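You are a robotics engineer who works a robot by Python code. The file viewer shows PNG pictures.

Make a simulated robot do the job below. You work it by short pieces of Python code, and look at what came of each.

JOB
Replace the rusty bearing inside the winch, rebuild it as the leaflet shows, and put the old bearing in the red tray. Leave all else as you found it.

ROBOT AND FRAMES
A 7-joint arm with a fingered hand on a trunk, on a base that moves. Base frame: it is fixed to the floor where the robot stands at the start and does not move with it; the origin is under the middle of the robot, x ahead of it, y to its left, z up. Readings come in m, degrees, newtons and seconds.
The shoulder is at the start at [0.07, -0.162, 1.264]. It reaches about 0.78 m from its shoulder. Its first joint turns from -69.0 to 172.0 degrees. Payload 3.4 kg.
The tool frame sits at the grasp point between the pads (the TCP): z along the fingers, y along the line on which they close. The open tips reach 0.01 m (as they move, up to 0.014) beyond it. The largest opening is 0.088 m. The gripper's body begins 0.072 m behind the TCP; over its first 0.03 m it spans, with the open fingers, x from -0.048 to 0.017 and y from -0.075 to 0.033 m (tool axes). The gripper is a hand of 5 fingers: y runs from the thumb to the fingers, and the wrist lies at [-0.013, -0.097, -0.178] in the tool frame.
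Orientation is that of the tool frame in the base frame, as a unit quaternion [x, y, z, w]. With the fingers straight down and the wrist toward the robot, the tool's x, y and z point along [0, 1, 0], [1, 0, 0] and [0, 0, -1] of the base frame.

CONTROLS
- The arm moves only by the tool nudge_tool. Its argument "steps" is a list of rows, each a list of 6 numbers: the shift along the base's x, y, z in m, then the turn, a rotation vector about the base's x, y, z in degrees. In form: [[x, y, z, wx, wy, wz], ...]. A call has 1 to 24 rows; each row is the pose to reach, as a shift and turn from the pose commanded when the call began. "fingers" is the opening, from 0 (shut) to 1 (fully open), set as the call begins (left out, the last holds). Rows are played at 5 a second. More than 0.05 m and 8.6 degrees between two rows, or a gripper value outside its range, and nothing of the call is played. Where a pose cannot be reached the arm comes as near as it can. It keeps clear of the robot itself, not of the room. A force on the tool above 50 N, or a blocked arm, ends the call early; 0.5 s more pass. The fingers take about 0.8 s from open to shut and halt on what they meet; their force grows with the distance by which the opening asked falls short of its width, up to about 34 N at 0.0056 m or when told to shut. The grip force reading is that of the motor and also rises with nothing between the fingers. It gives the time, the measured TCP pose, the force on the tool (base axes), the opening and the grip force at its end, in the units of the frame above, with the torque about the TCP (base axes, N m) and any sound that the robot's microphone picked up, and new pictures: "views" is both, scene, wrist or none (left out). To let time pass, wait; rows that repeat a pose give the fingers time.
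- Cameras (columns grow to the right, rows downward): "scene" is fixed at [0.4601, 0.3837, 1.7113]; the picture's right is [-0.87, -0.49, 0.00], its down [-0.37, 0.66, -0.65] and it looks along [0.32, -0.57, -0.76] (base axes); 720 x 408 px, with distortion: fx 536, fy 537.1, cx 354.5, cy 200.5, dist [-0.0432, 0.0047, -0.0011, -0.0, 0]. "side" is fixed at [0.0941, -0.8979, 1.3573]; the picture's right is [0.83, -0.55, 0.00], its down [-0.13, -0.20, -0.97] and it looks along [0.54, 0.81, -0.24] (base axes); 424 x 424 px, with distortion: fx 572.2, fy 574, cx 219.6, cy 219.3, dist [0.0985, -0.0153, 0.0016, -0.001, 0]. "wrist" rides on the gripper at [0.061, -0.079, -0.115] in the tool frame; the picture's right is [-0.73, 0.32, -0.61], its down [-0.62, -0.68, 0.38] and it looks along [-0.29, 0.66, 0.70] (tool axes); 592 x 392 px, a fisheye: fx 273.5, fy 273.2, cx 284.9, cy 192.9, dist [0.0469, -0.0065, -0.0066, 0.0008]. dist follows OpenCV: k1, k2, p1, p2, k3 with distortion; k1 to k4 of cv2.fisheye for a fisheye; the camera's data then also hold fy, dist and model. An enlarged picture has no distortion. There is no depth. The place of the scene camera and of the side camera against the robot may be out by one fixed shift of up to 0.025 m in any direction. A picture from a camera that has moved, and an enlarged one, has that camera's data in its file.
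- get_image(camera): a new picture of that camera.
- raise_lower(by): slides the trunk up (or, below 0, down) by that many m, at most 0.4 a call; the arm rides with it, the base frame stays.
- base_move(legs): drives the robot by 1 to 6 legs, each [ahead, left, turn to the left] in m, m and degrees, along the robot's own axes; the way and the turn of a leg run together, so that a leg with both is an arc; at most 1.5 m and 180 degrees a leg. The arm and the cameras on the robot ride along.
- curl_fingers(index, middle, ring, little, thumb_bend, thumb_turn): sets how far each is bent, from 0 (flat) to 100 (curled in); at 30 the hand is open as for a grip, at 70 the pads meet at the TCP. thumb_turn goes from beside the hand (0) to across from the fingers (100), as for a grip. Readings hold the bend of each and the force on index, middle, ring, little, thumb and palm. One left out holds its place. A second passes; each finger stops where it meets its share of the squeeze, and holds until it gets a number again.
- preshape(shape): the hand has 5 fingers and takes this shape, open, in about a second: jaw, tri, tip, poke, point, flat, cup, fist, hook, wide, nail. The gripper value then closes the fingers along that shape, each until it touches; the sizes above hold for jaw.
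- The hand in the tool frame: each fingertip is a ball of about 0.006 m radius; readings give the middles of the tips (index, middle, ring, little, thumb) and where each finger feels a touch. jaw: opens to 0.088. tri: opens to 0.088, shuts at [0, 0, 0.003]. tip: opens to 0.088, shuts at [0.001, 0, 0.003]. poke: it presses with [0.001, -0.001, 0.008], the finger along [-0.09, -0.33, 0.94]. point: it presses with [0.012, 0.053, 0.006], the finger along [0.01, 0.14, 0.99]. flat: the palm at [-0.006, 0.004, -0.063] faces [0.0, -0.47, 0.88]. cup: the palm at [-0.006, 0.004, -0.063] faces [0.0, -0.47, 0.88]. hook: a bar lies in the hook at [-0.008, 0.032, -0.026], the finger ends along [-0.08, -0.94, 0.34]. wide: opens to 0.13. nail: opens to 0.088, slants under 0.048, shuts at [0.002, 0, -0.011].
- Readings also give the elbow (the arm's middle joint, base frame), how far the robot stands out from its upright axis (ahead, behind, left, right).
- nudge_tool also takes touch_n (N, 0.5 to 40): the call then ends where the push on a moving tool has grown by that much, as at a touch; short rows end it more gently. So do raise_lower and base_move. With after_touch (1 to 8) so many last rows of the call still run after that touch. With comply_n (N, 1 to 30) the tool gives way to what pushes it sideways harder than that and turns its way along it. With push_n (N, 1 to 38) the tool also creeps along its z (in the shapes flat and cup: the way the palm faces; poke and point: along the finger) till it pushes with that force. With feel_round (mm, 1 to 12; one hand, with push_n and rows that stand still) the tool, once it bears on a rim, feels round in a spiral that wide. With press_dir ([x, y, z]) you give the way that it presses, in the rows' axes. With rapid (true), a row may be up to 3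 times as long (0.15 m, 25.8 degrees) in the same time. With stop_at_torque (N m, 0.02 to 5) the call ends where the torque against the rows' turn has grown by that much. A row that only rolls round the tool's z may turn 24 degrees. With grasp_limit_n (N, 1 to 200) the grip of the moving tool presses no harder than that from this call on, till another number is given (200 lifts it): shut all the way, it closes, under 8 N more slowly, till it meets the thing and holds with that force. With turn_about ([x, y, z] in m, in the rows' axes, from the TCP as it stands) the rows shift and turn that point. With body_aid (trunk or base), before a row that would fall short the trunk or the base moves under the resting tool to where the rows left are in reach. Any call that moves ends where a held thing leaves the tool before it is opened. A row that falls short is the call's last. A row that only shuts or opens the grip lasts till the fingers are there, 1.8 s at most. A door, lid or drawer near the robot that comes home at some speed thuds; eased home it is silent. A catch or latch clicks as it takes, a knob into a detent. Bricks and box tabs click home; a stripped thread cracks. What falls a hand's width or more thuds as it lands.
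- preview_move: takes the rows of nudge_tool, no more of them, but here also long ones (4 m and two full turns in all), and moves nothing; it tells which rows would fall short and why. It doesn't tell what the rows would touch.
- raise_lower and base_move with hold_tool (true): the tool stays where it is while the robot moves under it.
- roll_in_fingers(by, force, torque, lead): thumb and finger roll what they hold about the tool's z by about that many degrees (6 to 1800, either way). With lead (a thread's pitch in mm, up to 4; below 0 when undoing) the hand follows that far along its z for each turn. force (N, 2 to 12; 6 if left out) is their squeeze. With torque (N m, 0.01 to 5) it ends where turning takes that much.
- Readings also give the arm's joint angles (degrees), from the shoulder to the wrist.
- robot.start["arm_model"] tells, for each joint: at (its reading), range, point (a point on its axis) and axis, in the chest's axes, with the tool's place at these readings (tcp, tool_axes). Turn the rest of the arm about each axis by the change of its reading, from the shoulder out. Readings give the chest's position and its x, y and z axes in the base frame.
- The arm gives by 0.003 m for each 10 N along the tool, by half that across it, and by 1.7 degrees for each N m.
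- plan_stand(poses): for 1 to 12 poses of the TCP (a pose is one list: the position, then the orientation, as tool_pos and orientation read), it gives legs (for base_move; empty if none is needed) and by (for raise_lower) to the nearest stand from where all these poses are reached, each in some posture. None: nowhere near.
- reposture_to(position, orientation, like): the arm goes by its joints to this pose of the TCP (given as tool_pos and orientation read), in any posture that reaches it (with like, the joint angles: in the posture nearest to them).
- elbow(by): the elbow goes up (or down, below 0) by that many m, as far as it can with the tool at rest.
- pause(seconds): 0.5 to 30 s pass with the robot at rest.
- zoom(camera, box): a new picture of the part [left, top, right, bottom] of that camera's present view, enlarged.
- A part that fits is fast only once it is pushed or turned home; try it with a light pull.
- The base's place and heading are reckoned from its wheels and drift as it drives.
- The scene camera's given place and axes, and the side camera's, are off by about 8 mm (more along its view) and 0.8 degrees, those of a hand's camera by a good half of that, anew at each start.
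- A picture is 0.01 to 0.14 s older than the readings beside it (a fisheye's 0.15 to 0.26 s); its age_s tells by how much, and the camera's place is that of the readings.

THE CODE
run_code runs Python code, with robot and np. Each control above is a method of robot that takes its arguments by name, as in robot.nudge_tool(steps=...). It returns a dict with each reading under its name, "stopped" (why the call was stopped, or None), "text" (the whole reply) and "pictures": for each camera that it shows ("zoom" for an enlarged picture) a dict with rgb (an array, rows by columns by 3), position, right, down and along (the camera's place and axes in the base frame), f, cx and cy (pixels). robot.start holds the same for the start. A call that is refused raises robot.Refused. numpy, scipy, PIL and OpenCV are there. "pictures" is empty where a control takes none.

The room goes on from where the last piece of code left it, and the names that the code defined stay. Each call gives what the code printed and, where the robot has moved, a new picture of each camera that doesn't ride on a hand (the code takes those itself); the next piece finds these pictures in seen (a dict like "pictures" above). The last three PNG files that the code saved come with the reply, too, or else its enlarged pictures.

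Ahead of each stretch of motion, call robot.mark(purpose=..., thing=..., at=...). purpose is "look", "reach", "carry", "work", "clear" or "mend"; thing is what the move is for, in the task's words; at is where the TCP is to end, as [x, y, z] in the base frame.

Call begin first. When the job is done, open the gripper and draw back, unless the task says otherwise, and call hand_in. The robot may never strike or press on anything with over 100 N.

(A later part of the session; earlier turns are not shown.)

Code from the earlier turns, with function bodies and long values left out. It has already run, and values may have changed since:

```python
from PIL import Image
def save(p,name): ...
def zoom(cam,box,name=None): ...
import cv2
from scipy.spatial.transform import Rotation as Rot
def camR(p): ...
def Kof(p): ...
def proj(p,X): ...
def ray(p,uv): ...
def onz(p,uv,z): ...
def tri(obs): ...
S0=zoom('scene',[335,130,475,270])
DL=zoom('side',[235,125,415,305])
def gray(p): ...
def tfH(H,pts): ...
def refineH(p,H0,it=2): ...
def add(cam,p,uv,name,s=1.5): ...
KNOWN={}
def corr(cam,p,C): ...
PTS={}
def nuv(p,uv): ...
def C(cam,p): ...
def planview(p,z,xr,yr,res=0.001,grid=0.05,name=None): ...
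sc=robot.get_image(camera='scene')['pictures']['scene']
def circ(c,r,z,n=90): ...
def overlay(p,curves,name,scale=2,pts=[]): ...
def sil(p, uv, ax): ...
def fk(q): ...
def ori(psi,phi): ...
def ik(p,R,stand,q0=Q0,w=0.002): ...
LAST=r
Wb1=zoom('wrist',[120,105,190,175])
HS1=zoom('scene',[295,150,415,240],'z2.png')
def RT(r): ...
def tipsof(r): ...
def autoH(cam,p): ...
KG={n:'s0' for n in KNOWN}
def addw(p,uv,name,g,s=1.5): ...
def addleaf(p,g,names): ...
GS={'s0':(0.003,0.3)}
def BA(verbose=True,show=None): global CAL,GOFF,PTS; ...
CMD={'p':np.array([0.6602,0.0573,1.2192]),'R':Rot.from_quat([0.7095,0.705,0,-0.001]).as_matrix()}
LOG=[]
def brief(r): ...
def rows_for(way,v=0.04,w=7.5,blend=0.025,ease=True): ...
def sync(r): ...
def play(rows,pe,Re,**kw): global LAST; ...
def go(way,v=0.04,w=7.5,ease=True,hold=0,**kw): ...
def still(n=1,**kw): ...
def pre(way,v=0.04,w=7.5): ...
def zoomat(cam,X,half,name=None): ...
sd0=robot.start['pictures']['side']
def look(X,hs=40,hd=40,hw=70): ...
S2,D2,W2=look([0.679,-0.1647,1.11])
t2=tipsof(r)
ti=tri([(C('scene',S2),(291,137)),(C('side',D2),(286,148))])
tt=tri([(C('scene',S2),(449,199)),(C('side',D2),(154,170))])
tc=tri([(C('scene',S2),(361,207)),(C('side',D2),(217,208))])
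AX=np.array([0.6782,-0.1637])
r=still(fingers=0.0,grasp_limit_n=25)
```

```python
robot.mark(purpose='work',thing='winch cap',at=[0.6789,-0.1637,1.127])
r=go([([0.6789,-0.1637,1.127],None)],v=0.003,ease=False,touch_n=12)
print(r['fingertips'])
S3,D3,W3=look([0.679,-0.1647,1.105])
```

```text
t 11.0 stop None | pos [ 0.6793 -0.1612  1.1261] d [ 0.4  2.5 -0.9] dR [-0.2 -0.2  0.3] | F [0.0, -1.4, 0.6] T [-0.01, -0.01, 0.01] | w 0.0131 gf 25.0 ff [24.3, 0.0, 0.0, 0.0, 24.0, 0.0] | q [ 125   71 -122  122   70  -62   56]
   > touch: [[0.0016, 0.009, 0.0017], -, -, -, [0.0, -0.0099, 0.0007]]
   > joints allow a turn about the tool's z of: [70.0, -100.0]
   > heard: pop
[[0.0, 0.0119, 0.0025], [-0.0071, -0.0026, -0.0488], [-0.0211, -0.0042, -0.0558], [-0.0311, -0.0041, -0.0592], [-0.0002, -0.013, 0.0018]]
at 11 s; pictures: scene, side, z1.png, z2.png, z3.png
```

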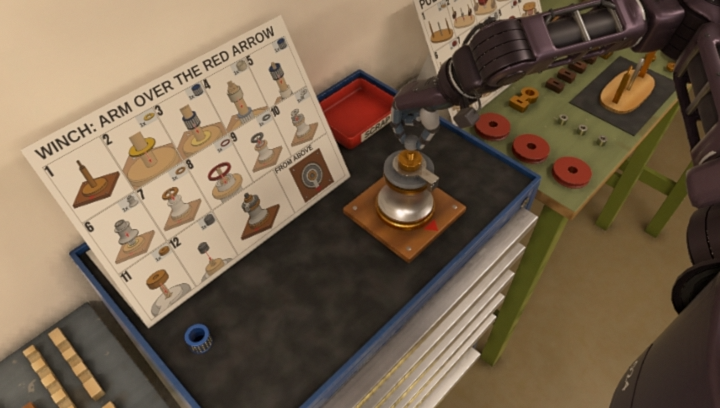

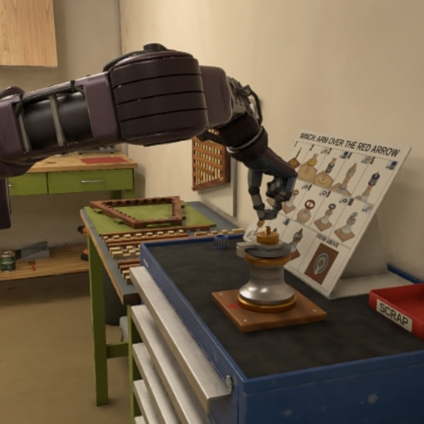

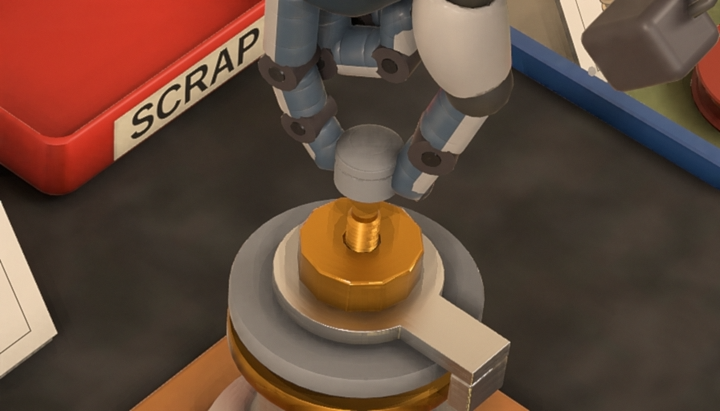

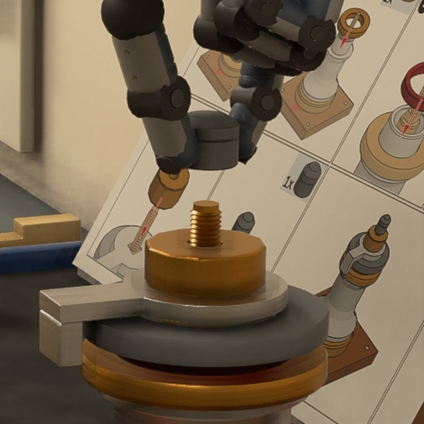

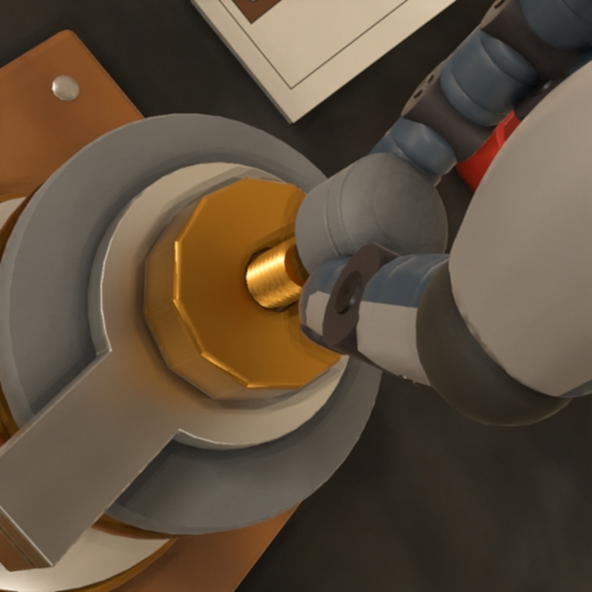

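```python
Dz=zoomat('side',[0.678,-0.163,1.10],18,'z1.png');Wz=zoomat('wrist',[0.678,-0.163,1.10],30,'z2.png');Sz=zoomat('scene',[0.678,-0.163,1.10],18,'z3.png')
print(Dz['f'],Wz['f'],Sz['f'],np.linalg.norm(C('side',Dz)['position']-[0.678,-0.163,1.10]))
overlay(C('side',Dz),[],'z1.png',scale=2,pts=[[0.6777,-0.163,z] for z in (1.09,1.095,1.1,1.105,1.11)])
```

```text
6751.5 2208.4 6115.7 0.9532297146057711
at 11 s; pictures: z2.png, z3.png, z1.png
```

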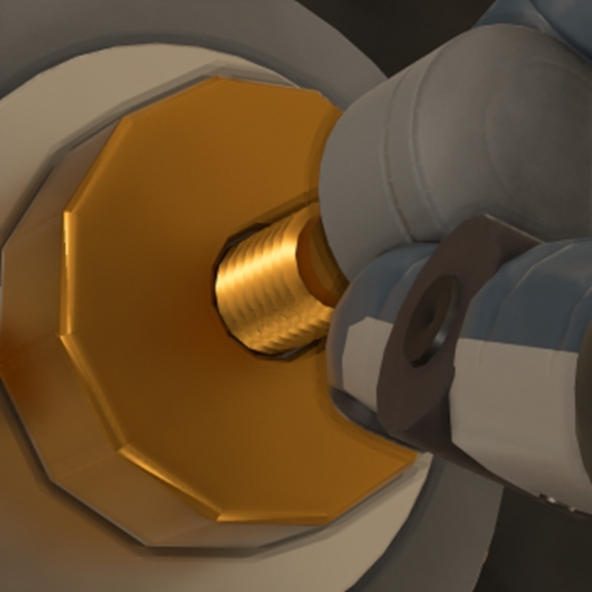

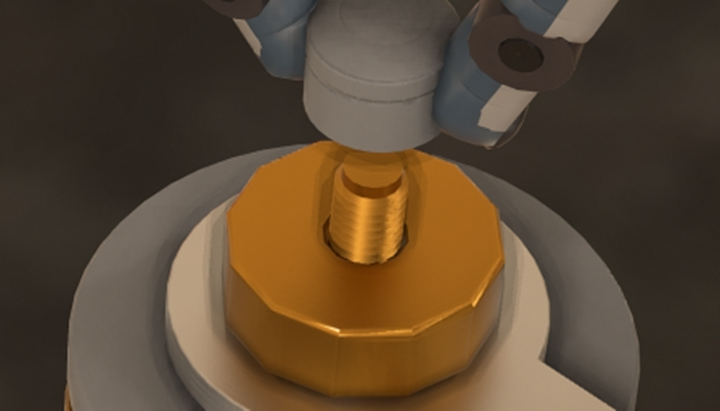

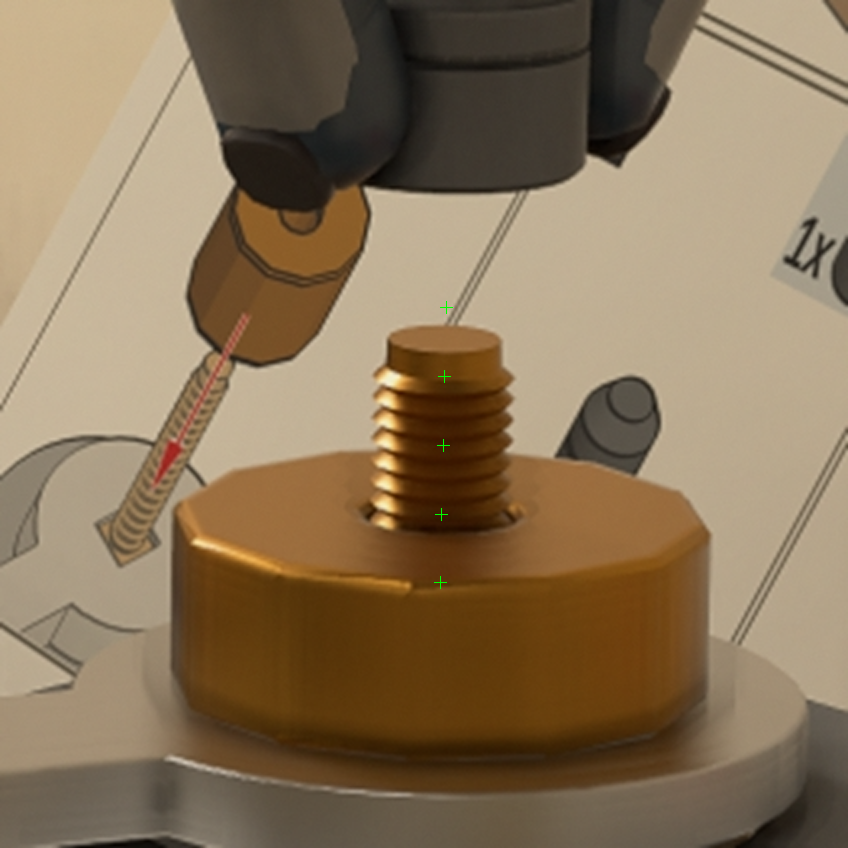

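```python
U=np.array([np.cos(np.radians(-15.1)),np.sin(np.radians(-15.1))]);V=np.array([-U[1],U[0]])
def ab(a,b,z): return np.r_[AX+a*U+b*V,z]
PCAP=ab(-0.055,-0.125,0.9695);print(PCAP)
robot.mark(purpose='carry',thing='winch cap',at=PCAP.tolist())
r=go([([0.645,-0.215,1.125],None),(np.r_[PCAP[:2]+[0.004,0.004],1.06],None),(np.r_[PCAP[:2],0.980],None)],v=0.035,grasp_limit_n=10)
r=go([(np.r_[PCAP[:2],0.962],None)],v=0.003,ease=False,touch_n=2.5)
print(r['fingertips'])
S3,D3,W3=look(PCAP,hs=34,hd=35,hw=55)
```

```text
[ 0.5925 -0.2701  0.9695]
t 13.1 stop None | pos [ 0.5901 -0.2694  0.9799] d [-2.4  0.7 -0.1] dR [-0.2 -0.2  0.3] | F [0.3, 0.5, -0.3] T [0.02, 0.0, 0.0] | w 0.0158 gf 10.1 ff [9.1, 0.0, 0.0, 0.1, 8.9, 0.0] | q [ 108   97 -130  122   51  -42   42]
   > touch: [[0.0003, 0.0089, 0.0029], -, -, -, [0.0, -0.0084, 0.0014]]
   > joints allow a turn about the tool's z of: [60.0, -120.0]
t 14.7 stop stopped in row 5: the force on the tool changed by as much as was asked; the commanded pose now lies on the row's line, as far along as the tool got | pos [ 0.5932 -0.2682  0.9692] d [0.7 1.9 7.2] dR [-0.2 -0.2  0.3] | F [0.8, -0.2, 1.7] T [-0.03, 0.0, 0.0] | w 0.0149 gf 10.0 ff [9.9, 0.0, 0.0, 0.0, 9.8, 0.1] | q [ 107   96 -131  121   48  -39   44]
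   > touch: [[0.0, 0.0105, 0.0027], -, -, -, [0.0012, -0.01, 0.0019]]
   > joints allow a turn about the tool's z of: [60.0, -10.0]
   > stopped in row 5: the force on the tool changed by as much as was asked; the commanded pose now lies on the row's line, as far along as the tool got
[[0.0004, 0.0118, 0.0021], [-0.0071, -0.0026, -0.0488], [-0.0211, -0.0042, -0.0558], [-0.0311, -0.0041, -0.0592], [-0.0002, -0.013, 0.0018]]
at 15 s; pictures: scene, side, z1.png, z2.png, z3.png
```

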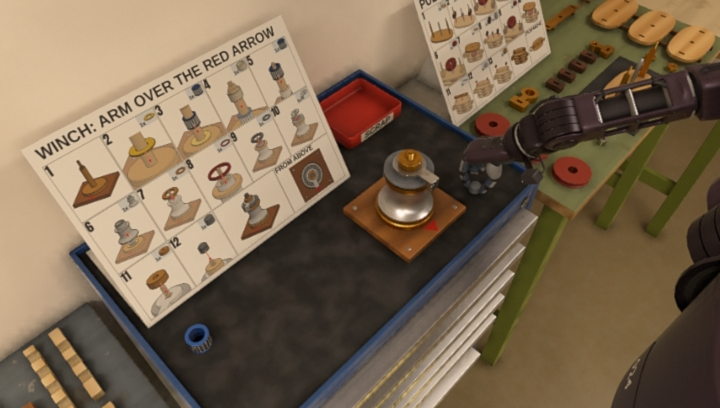

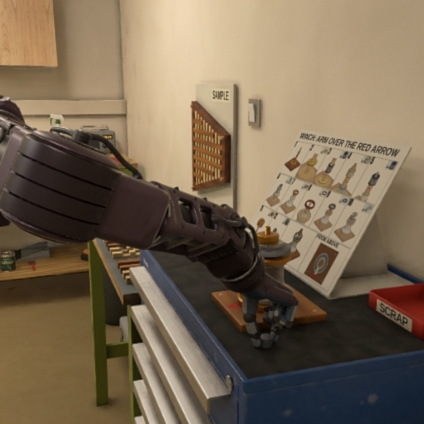

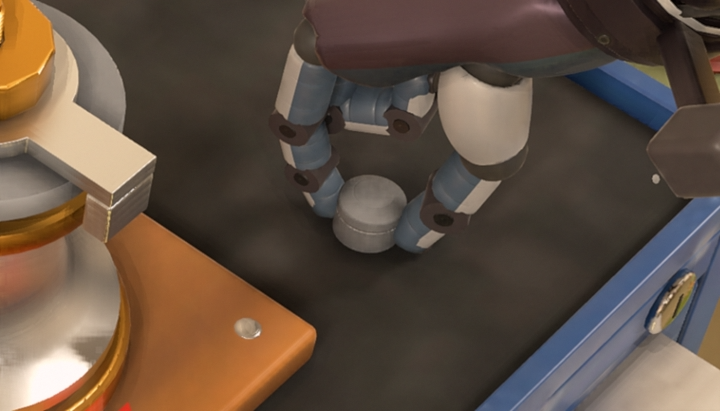

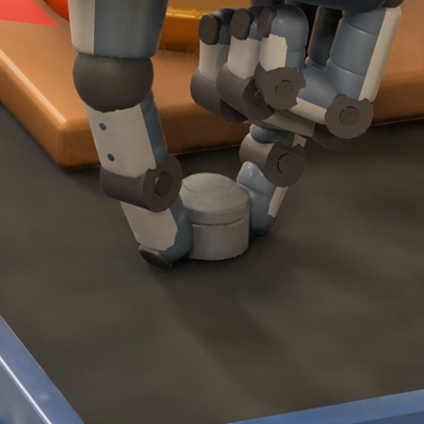

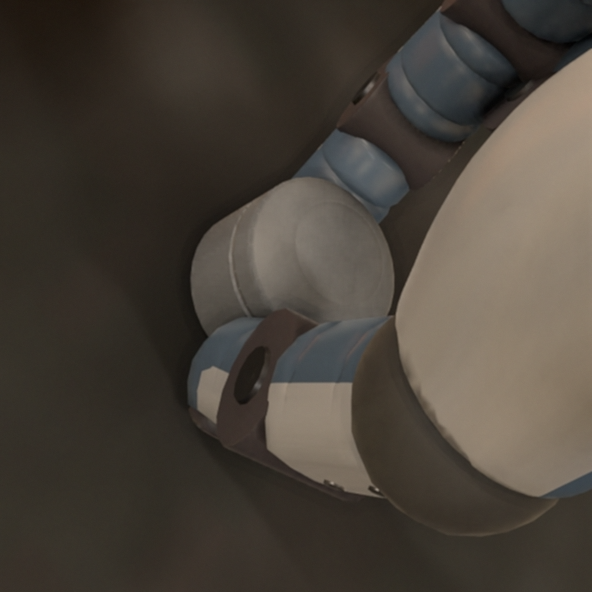

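```python
dRb=Rot.from_rotvec(np.radians([-0.2,-0.2,0.3])).as_matrix()
CMD['p']=np.r_[PCAP[:2],0.9690];CMD['R']=dRb@ori(90,90);PCAP=CMD['p'].copy()
YB=np.array([0.0,0.0012,0.0])  # readings minus my commanded frame
def play(rows,pe,Re,**kw):
    global LAST
    p0,R0=CMD['p'].copy(),CMD['R'].copy()
    r=robot.nudge_tool(steps=np.round(rows,5).tolist(),**kw);LAST=r
    CMD['p'],CMD['R']=np.array(pe,float),Re
    if r['stopped'] and "row's line" in r['stopped'] and not kw.get('after_touch'):
        rr=np.vstack([np.zeros(6),rows]);t=np.linspace(0,len(rows),400);Q=np.c_[[np.interp(t,np.arange(len(rr)),rr[:,k]) for k in range(6)]].T
        k=np.argmin(np.linalg.norm(p0+Q[:,:3]-(RT(r)[0]-YB),axis=1));CMD['p']=p0+Q[k,:3];CMD['R']=Rot.from_rotvec(np.radians(Q[k,3:])).as_matrix()@R0
    brief(r);LOG.append((CMD['p'].copy(),CMD['R'].copy(),r))
    return r
robot.mark(purpose='clear',thing='winch cap',at=(PCAP+[0,0,0.03]).tolist())
r=still(fingers=0.42)
robot.mark(purpose='reach',thing='winch nut',at=[0.679,-0.1637,1.092])
r=go([(PCAP+[0,0,0.04],ori(90,90)),(PCAP+[0.012,0.012,0.125],None),([0.640,-0.21,1.128],None),([0.679,-0.1637,1.124],None),([0.679,-0.1637,1.105],None)],v=0.035,fingers=0.62)
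r=go([([0.679,-0.1637,1.0922],None)],v=0.008)
print(r['fingertips'])
S3,D3,W3=look([0.679,-0.1647,1.095])
```

```text
t 16.3 stop None | pos [ 0.5926 -0.2673  0.97  ] d [0.1 2.8 1. ] dR [0. 0. 0.] | F [0.2, 0.3, -0.2] T [-0.02, 0.02, 0.02] | w 0.0314 gf 0.0 ff [0.0, 0.1, 0.0, 0.0, 0.1, 0.0] | q [ 107   96 -132  121   48  -40   44]
   > mean force: [-0.12, -0.05, 1.1]
   > joints allow a turn about the tool's z of: [60.0, -10.0]
t 18.6 stop None | pos [ 0.6784 -0.1619  1.1058] d [-0.6  1.8  0.8] dR [ 0.5  0.2 -0.3] | F [-0.3, 0.4, -0.4] T [-0.02, 0.01, 0.01] | w 0.053 gf 0.0 ff [0.1, 0.0, 0.1, 0.0, 0.0, 0.1] | q [ 108   73 -107  122   65  -64   56]
   > joints allow a turn about the tool's z of: [80.0, -100.0]
t 19.6 stop None | pos [ 0.6797 -0.1617  1.0925] d [0.7 2.  0.3] dR [ 0.3  0.3 -0.3] | F [-0.1, -1.4, -0.1] T [-0.03, -0.03, -0.03] | w 0.053 gf 0.1 ff [0.0, 0.0, 0.0, 0.1, 0.0, 0.1] | q [ 106   73 -107  122   63  -63   57]
   > joints allow a turn about the tool's z of: [80.0, -100.0]
[[-0.0007, 0.0329, 0.0036], [-0.0073, -0.003, -0.0396], [-0.0211, -0.0054, -0.0475], [-0.031, -0.0073, -0.0518], [0.0003, -0.0342, 0.0029]]
at 20 s; pictures: scene, side, z1.png, z2.png, z3.png
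```

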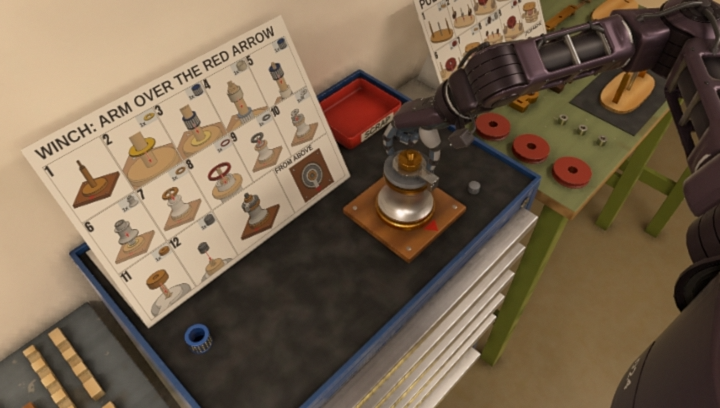

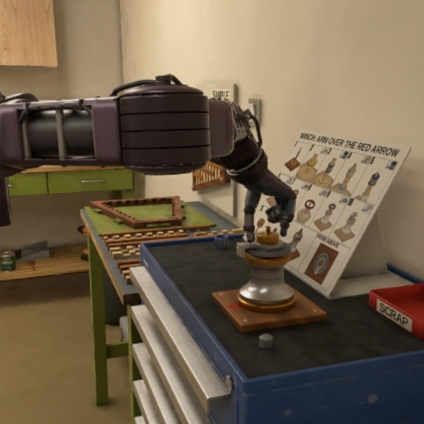

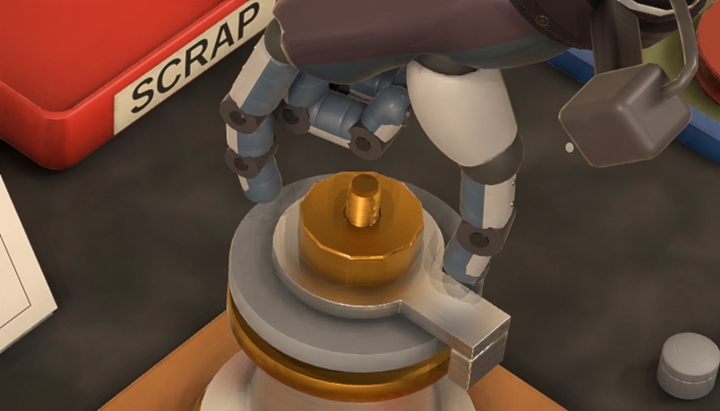

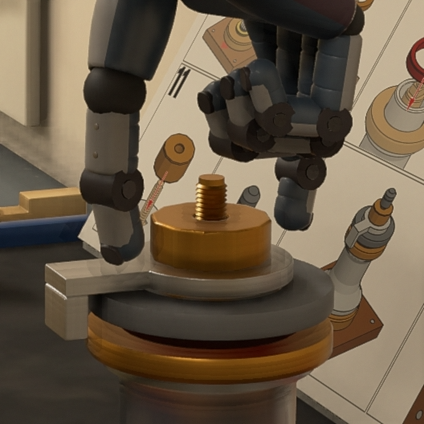

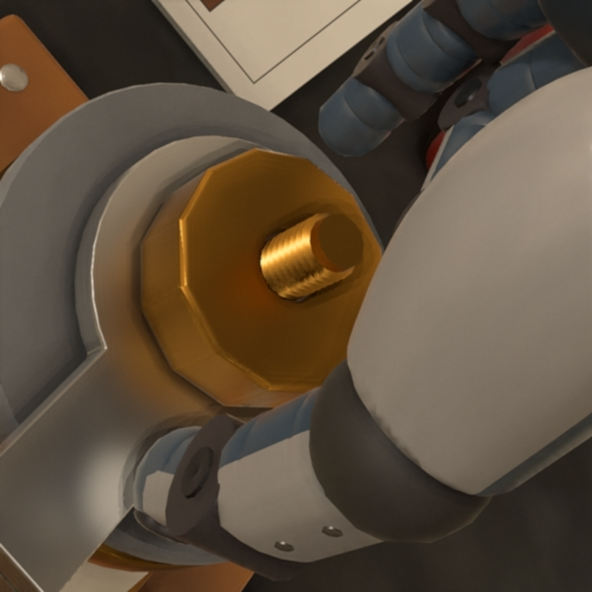

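```python
robot.mark(purpose='work',thing='winch nut',at=[0.679,-0.1637,1.115])
Dn0=zoomat('side',[0.678,-0.163,1.10],22)
r=robot.roll_in_fingers(by=-360,force=10,lead=-1.5);LAST=r;brief(r)
print(r['text'])
S3,D3,W3=look([0.679,-0.1647,1.095],hd=22)
```

```text
t 61.5 stop None | pos [ 0.6802 -0.1609  1.0945] d [1.2 2.8 2.3] dR [ 0.8  0.3 59.5] | F [0.8, 0.1, -0.5] T [-0.02, 0.02, 0.0] | w 0.0405 gf 0.1 ff [0.0, 0.0, 0.1, 0.0, 0.0, 0.0] | q [ 111   70 -115  100  120  -54  -42]
   > mean force: [-0.06, 0.02, -0.54]
   > fingers rolled: -360.0
   > strokes: 4
time: 61.5
tool_pos: [0.6802, -0.1609, 1.0945]
orientation: [0.263, 0.965, 0.003, -0.006]
ft_force: [0.8, 0.1, -0.5]
mean force: [-0.06, 0.02, -0.54]
torque: [-0.02, 0.02, 0.0]
gripper_width: 0.0405
gripper_force: 0.1
shape: tip
bend: [51.0, 93.0, 95.0, 96.0, 51.0, 100.0]
finger forces: [0.0, 0.0, 0.1, 0.0, 0.0, 0.0]
fingertips: [[-0.0001, 0.0259, 0.0043], [-0.0073, -0.003, -0.0396], [-0.0211, -0.0054, -0.0475], [-0.031, -0.0073, -0.0518], [0.0001, -0.028, 0.0029]]
joint angles: [110.7, 70.5, -115.0, 99.7, 120.0, -53.7, -41.5]
elbow: [0.4002, -0.3427, 1.2994]
trunk travel left (down, up): [-0.753, 0.187]
robot x, y, heading: [0.2088, 0.0988, -0.1]
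stands out: [0.53, 0.261, 0.261, 0.514]
chest position: [0.2075, 0.0993, 1.266]
chest axes: [[1.0, -0.0041, -0.0005], [0.0041, 1.0, 0.0023], [0.0005, -0.0023, 1.0]]
fingers rolled: -360.0
strokes: 4
at 62 s; pictures: scene, side, z1.png, z2.png, z3.png
```

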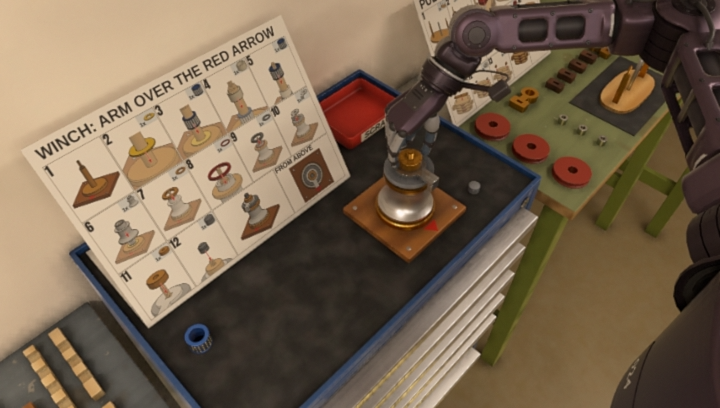

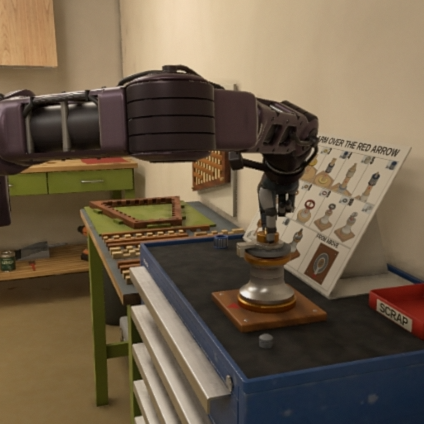

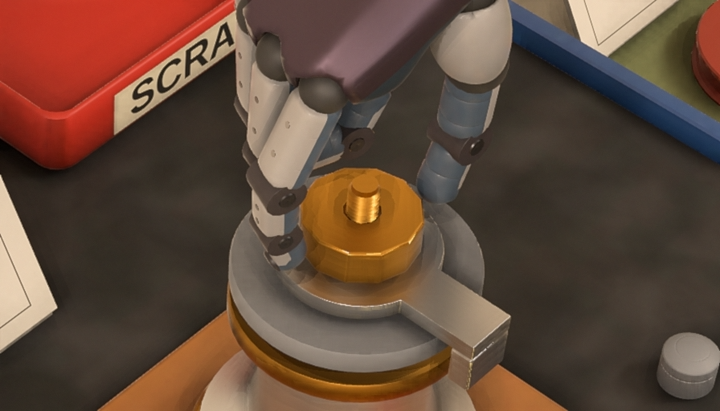

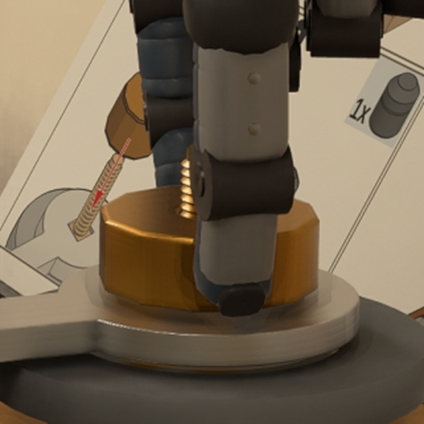

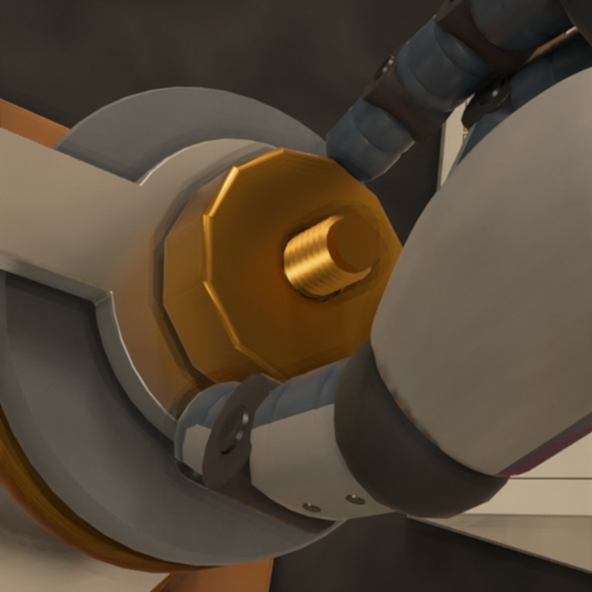

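```python
a=np.asarray(Dn0['rgb']).astype(np.uint8);b=np.asarray(D3['rgb']).astype(np.uint8)
Image.fromarray(cv2.resize(np.hstack([a[120:380,40:380],b[120:380,40:380]]),None,fx=2,fy=2,interpolation=cv2.INTER_CUBIC)).save('z1.png')
print(Dn0['f'],D3['f'],Dn0['cy'],D3['cy'])
Sx=zoom('scene',[335,130,475,270])
Image.fromarray(np.dstack([gray(S0),gray(Sx),gray(Sx)])).save('z2.png')
```

```text
5517.1 5527.3 109.0 80.4
at 62 s; pictures: z1.png, z2.png
```

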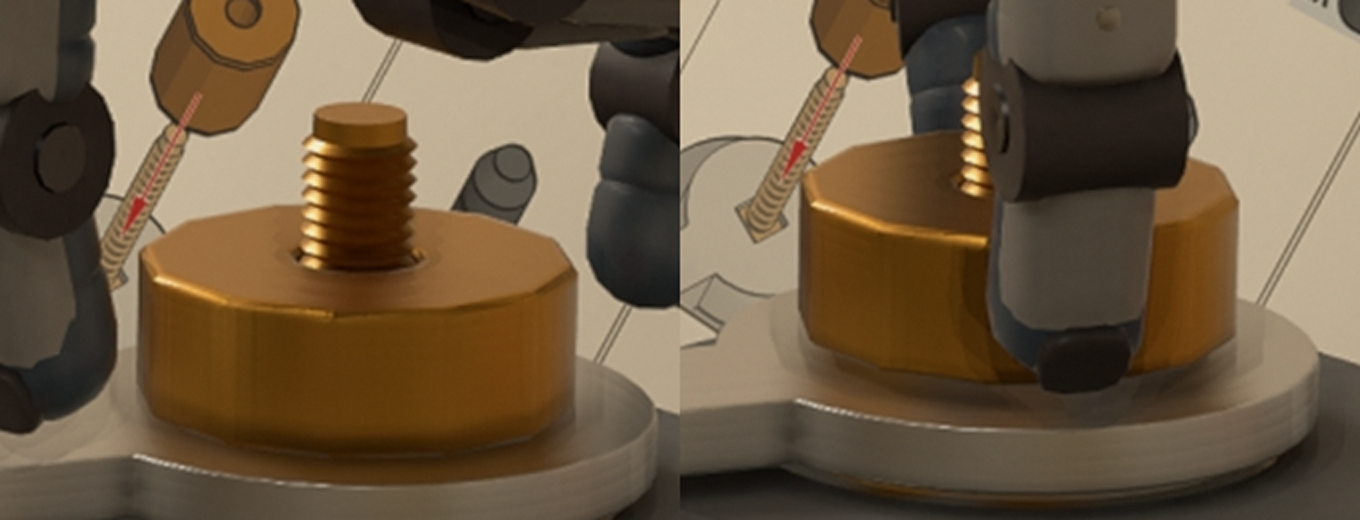

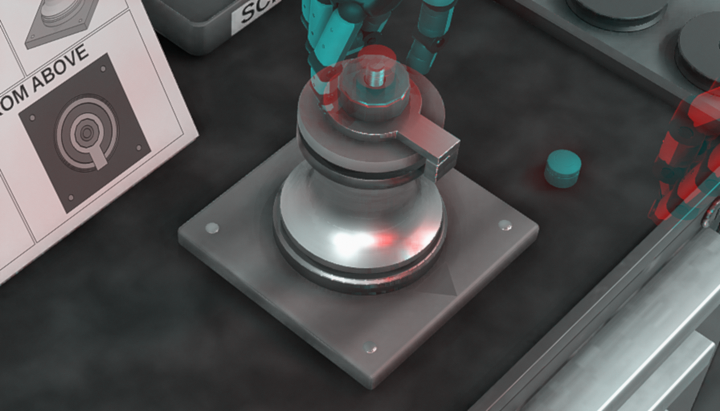

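```python
STUD=np.array([0.6777,-0.163,1.1077])
print(tri([(C('scene',Sz),(372,171)),(C('side',Dz),(222,169))]))
p,R=RT(LAST);ft=np.array(LAST['fingertips'])
tt=tri([(C('scene',S3),(437,187)),(C('side',D3),(236,277))]);print('thumb',tt,'tcp from thumb',tt[0]-R@ft[4])
w=C('wrist',W3);tp=W3['position']-R@[0.061,-0.079,-0.115]
X=onz(w,(357,243),STUD[2])[0];print('tcp by pic',tp,'stud seen at',X,' -> tcp',tp-(X-STUD))
print('index',proj(C('scene',S3),tt[0]-R@ft[4]+R@ft[0]),proj(w,tp+R@ft[0]))
for c,Rr,r in LOG: print(c,np.round((RT(r)[0]-c)*1000,1))
```

```text
(array([ 0.6778, -0.1626,  1.1075]), [np.float64(0.0001835486371708195), np.float64(0.00018354863717068854)])
thumb (array([ 0.6638, -0.1873,  1.0924]), [np.float64(0.00025841162156805923), np.float64(0.0002584116215680293)]) tcp from thumb [ 0.6781 -0.1632  1.0954]
tcp by pic [ 0.6792 -0.1623  1.0949] stud seen at [ 0.6791 -0.1626  1.1077]  -> tcp [ 0.6778 -0.1628  1.0949]
index [[287.4956 252.9499]] [[348.7922 152.8999]]
[ 0.679  -0.1647  1.13  ] [-0.5  1.7  1.3]
[ 0.6789 -0.1637  1.1067] [1.2 0.9 1.1]
[ 0.6789 -0.1637  1.1067] [-0.3  1.2 -0.8]
[ 0.6789 -0.1637  1.127 ] [ 0.4  2.5 -0.9]
[ 0.5925 -0.2701  0.98  ] [-2.4  0.7 -0.1]
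[ 0.5925 -0.2701  0.962 ] [0.7 1.9 7.2]
[ 0.5925 -0.2701  0.969 ] [0.1 2.8 1. ]
[ 0.679  -0.1637  1.105 ] [-0.6  1.8  0.8]
[ 0.679  -0.1637  1.0922] [0.7 2.  0.3]
at 62 s; pictures: none, as the robot has not moved
```

```python
CMD['p']=np.array([0.679,-0.1637,1.0937]);CMD['R']=Rot.from_euler('z',60,degrees=True).as_matrix()@ori(90,90)
AX=np.array([0.6786,-0.1636])
SP={'ang':60.0,'z':1.0940}
IDX=np.array([-0.0003,0.0322,0.0])
def orbit(deg,rad=0.0226,step=15.0,lead_in=0,gear=1.2,**kw):
    off=RT(LAST)[1]@IDX
    n=int(np.ceil(abs(deg)/step));P=[]
    def at(a,z): return np.r_[AX+rad*np.array([np.cos(np.radians(a)),np.sin(np.radians(a))])-off[:2],z]
    if lead_in:
        p1=at(SP['ang'],SP['z']);P+=[CMD['p']+(p1-CMD['p'])*k/lead_in for k in range(1,lead_in+1)]
    for k in range(1,n+1): P.append(at(SP['ang']+deg*k/n,SP['z']+deg*k/n/360*gear*0.0015))
    P=np.array(P);rows=np.c_[P-CMD['p'],np.zeros((len(P),3))]
    r=play(rows,P[-1],CMD['R'],**kw)
    if not r['stopped']: SP['ang']+=deg;SP['z']=P[-1][2]
    return r
def nutpic(name='z2.png'):
    p=zoom('side',[245,207,293,255]);overlay(C('side',p),[],name,scale=2,pts=[[0.6778+0.019*0.83*s,-0.1628-0.019*0.55*s,z] for z in np.arange(1.085,1.125,0.005) for s in (-1,1)]);return p
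r=orbit(360,step=360/22,lead_in=2,fingers=0.6,touch_n=14)
print(r['fingertips'])
zoomat('scene',STUD,34,'z1.png');nutpic();zoomat('wrist',STUD,60,'z3.png');
```

```text
t 68.2 stop None | pos [ 0.6725 -0.1703  1.0972] d [-0.8  1.3  1.4] dR [ 0.5  0.5 -0.5] | F [1.2, 1.3, -0.1] T [0.05, 0.0, -0.01] | w 0.0541 gf 0.1 ff [1.3, 0.0, 0.0, 0.0, 0.0, 0.0] | q [ 112   72 -115  100  120  -55  -42]
   > touch: [[-0.0006, 0.028, 0.0032], -, -, -, -]
   > joints allow a turn about the tool's z of: [130.0, -50.0]
[[0.0, 0.0332, 0.0035], [-0.0073, -0.003, -0.0396], [-0.0211, -0.0061, -0.0459], [-0.0299, -0.0069, -0.0519], [-0.0006, -0.032, 0.0026]]
at 68 s; pictures: scene, side, z1.png, z2.png, z3.png
```

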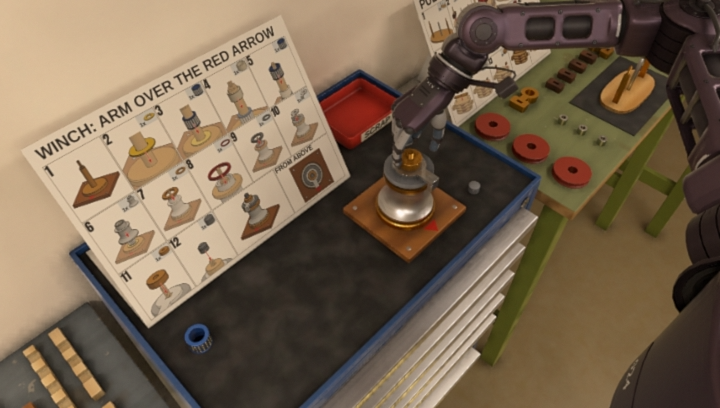

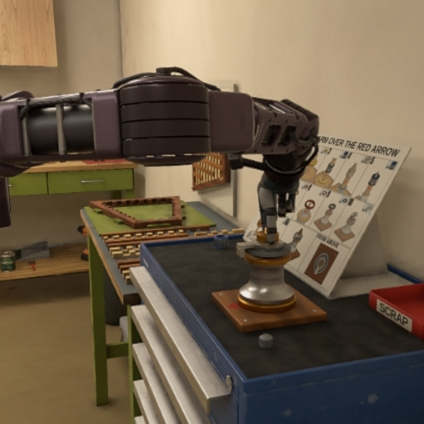

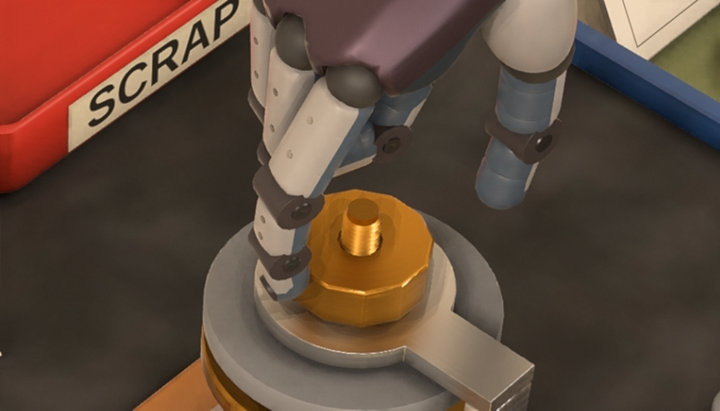

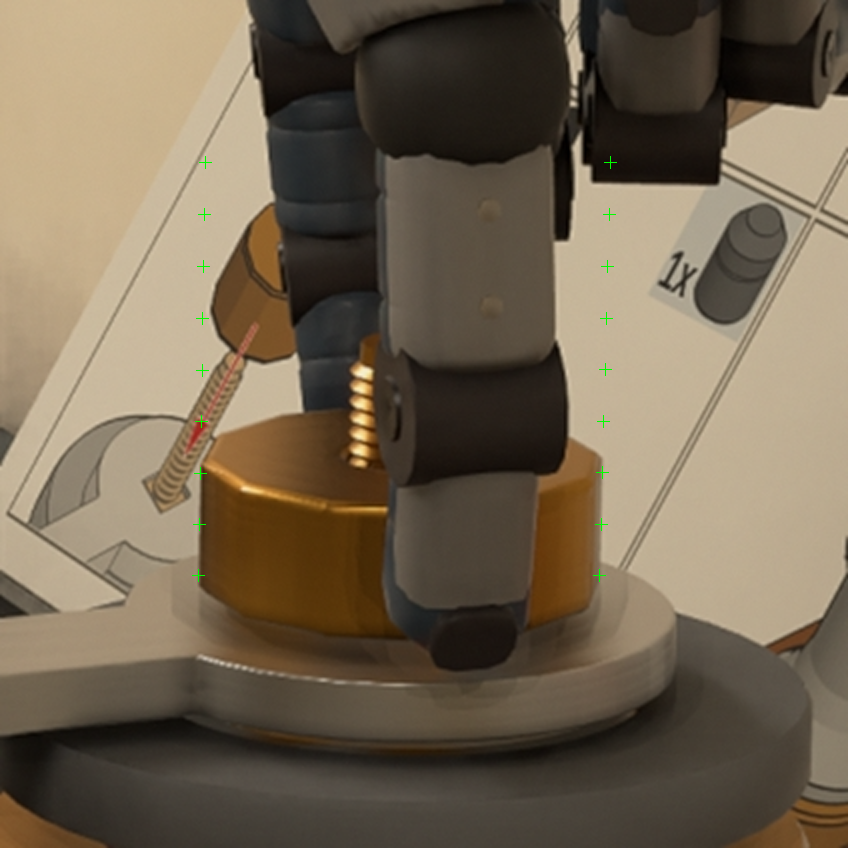

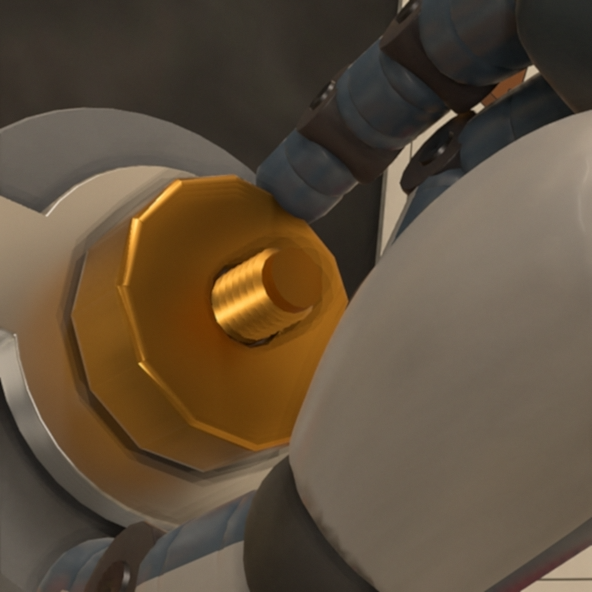

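```python
SP['z']=1.0946
r=orbit(360,rad=0.0205,step=360/23,lead_in=1,touch_n=14)
print(r['fingertips'])
zoomat('scene',STUD,34,'z1.png');nutpic();zoomat('wrist',STUD,60,'z3.png');
```

```text
t 74.0 stop None | pos [ 0.674  -0.1707  1.0975] d [1.7 2.7 1.1] dR [ 0.5  0.5 -0.5] | F [2.0, 1.0, -0.6] T [0.01, -0.02, -0.03] | w 0.0532 gf 0.1 ff [2.1, 0.0, 0.0, 0.1, 0.1, 0.0] | q [ 110   73 -113  100  120  -56  -42]
   > touch: [[-0.0002, 0.0283, 0.0028], -, -, -, -]
   > joints allow a turn about the tool's z of: [130.0, -50.0]
[[0.0, 0.0332, 0.0035], [-0.0073, -0.003, -0.0396], [-0.0211, -0.0061, -0.0459], [-0.0299, -0.0069, -0.0519], [-0.0006, -0.032, 0.0026]]
at 74 s; pictures: scene, side, z1.png, z2.png, z3.png
```

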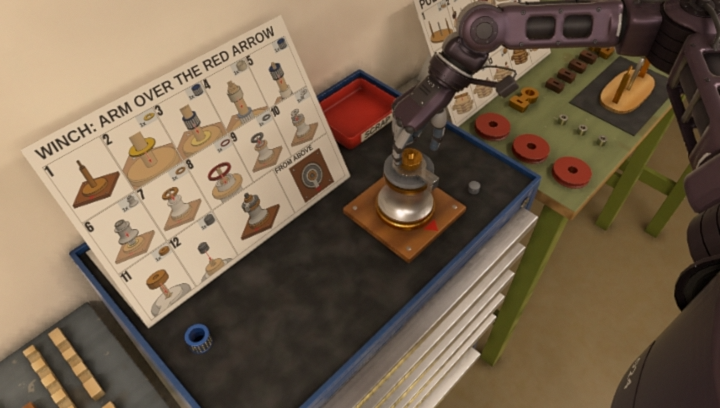

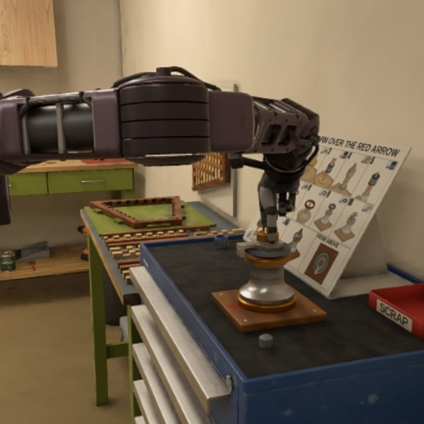

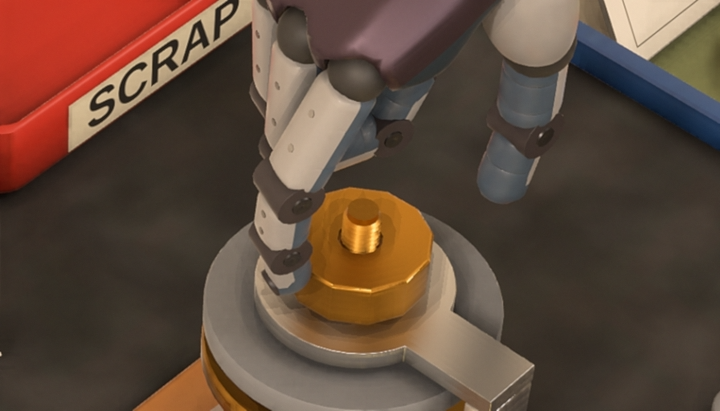

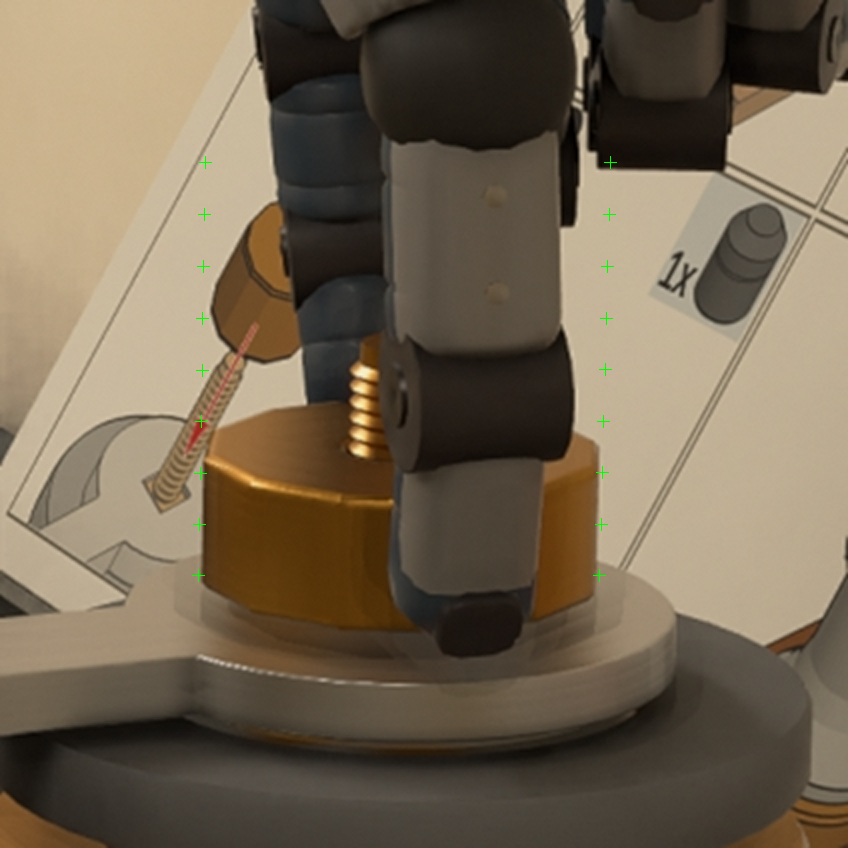

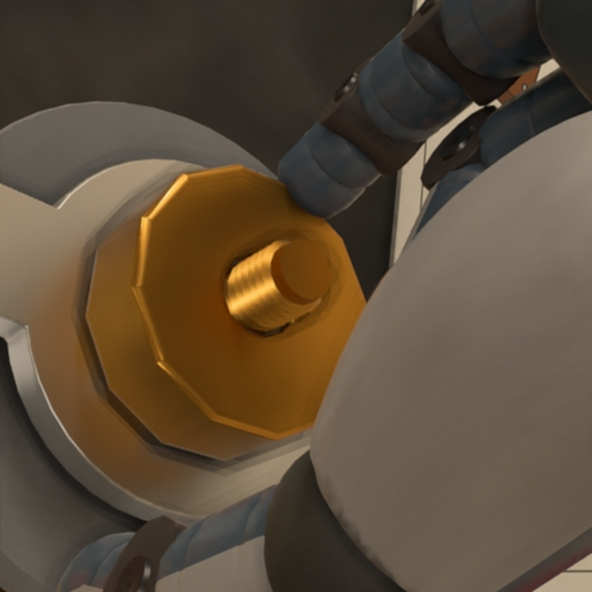

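```python
SP['z']=1.0945
r=orbit(360,rad=0.0175,step=360/23,lead_in=1,touch_n=14,gear=1.0)
print(r['fingertips'])
zoomat('scene',STUD,34,'z1.png');nutpic();zoomat('wrist',STUD,60,'z3.png');
```

```text
t 79.3 stop None | pos [ 0.6719 -0.1722  1.0978] d [1.1 3.8 1.8] dR [ 0.5  0.4 -0.6] | F [3.1, 3.0, 0.1] T [-0.05, 0.01, -0.06] | w 0.055 gf 0.1 ff [5.0, 0.0, 0.1, 0.1, 0.0, 0.0] | q [ 111   73 -115  100  120  -55  -43]
   > touch: [[0.0011, 0.0307, 0.0032], -, -, -, -]
   > joints allow a turn about the tool's z of: [130.0, -50.0]
[[-0.0006, 0.034, 0.003], [-0.0073, -0.003, -0.0396], [-0.0211, -0.0061, -0.0459], [-0.0299, -0.0069, -0.0519], [-0.0006, -0.032, 0.0026]]
at 79 s; pictures: scene, side, z1.png, z2.png, z3.png
```

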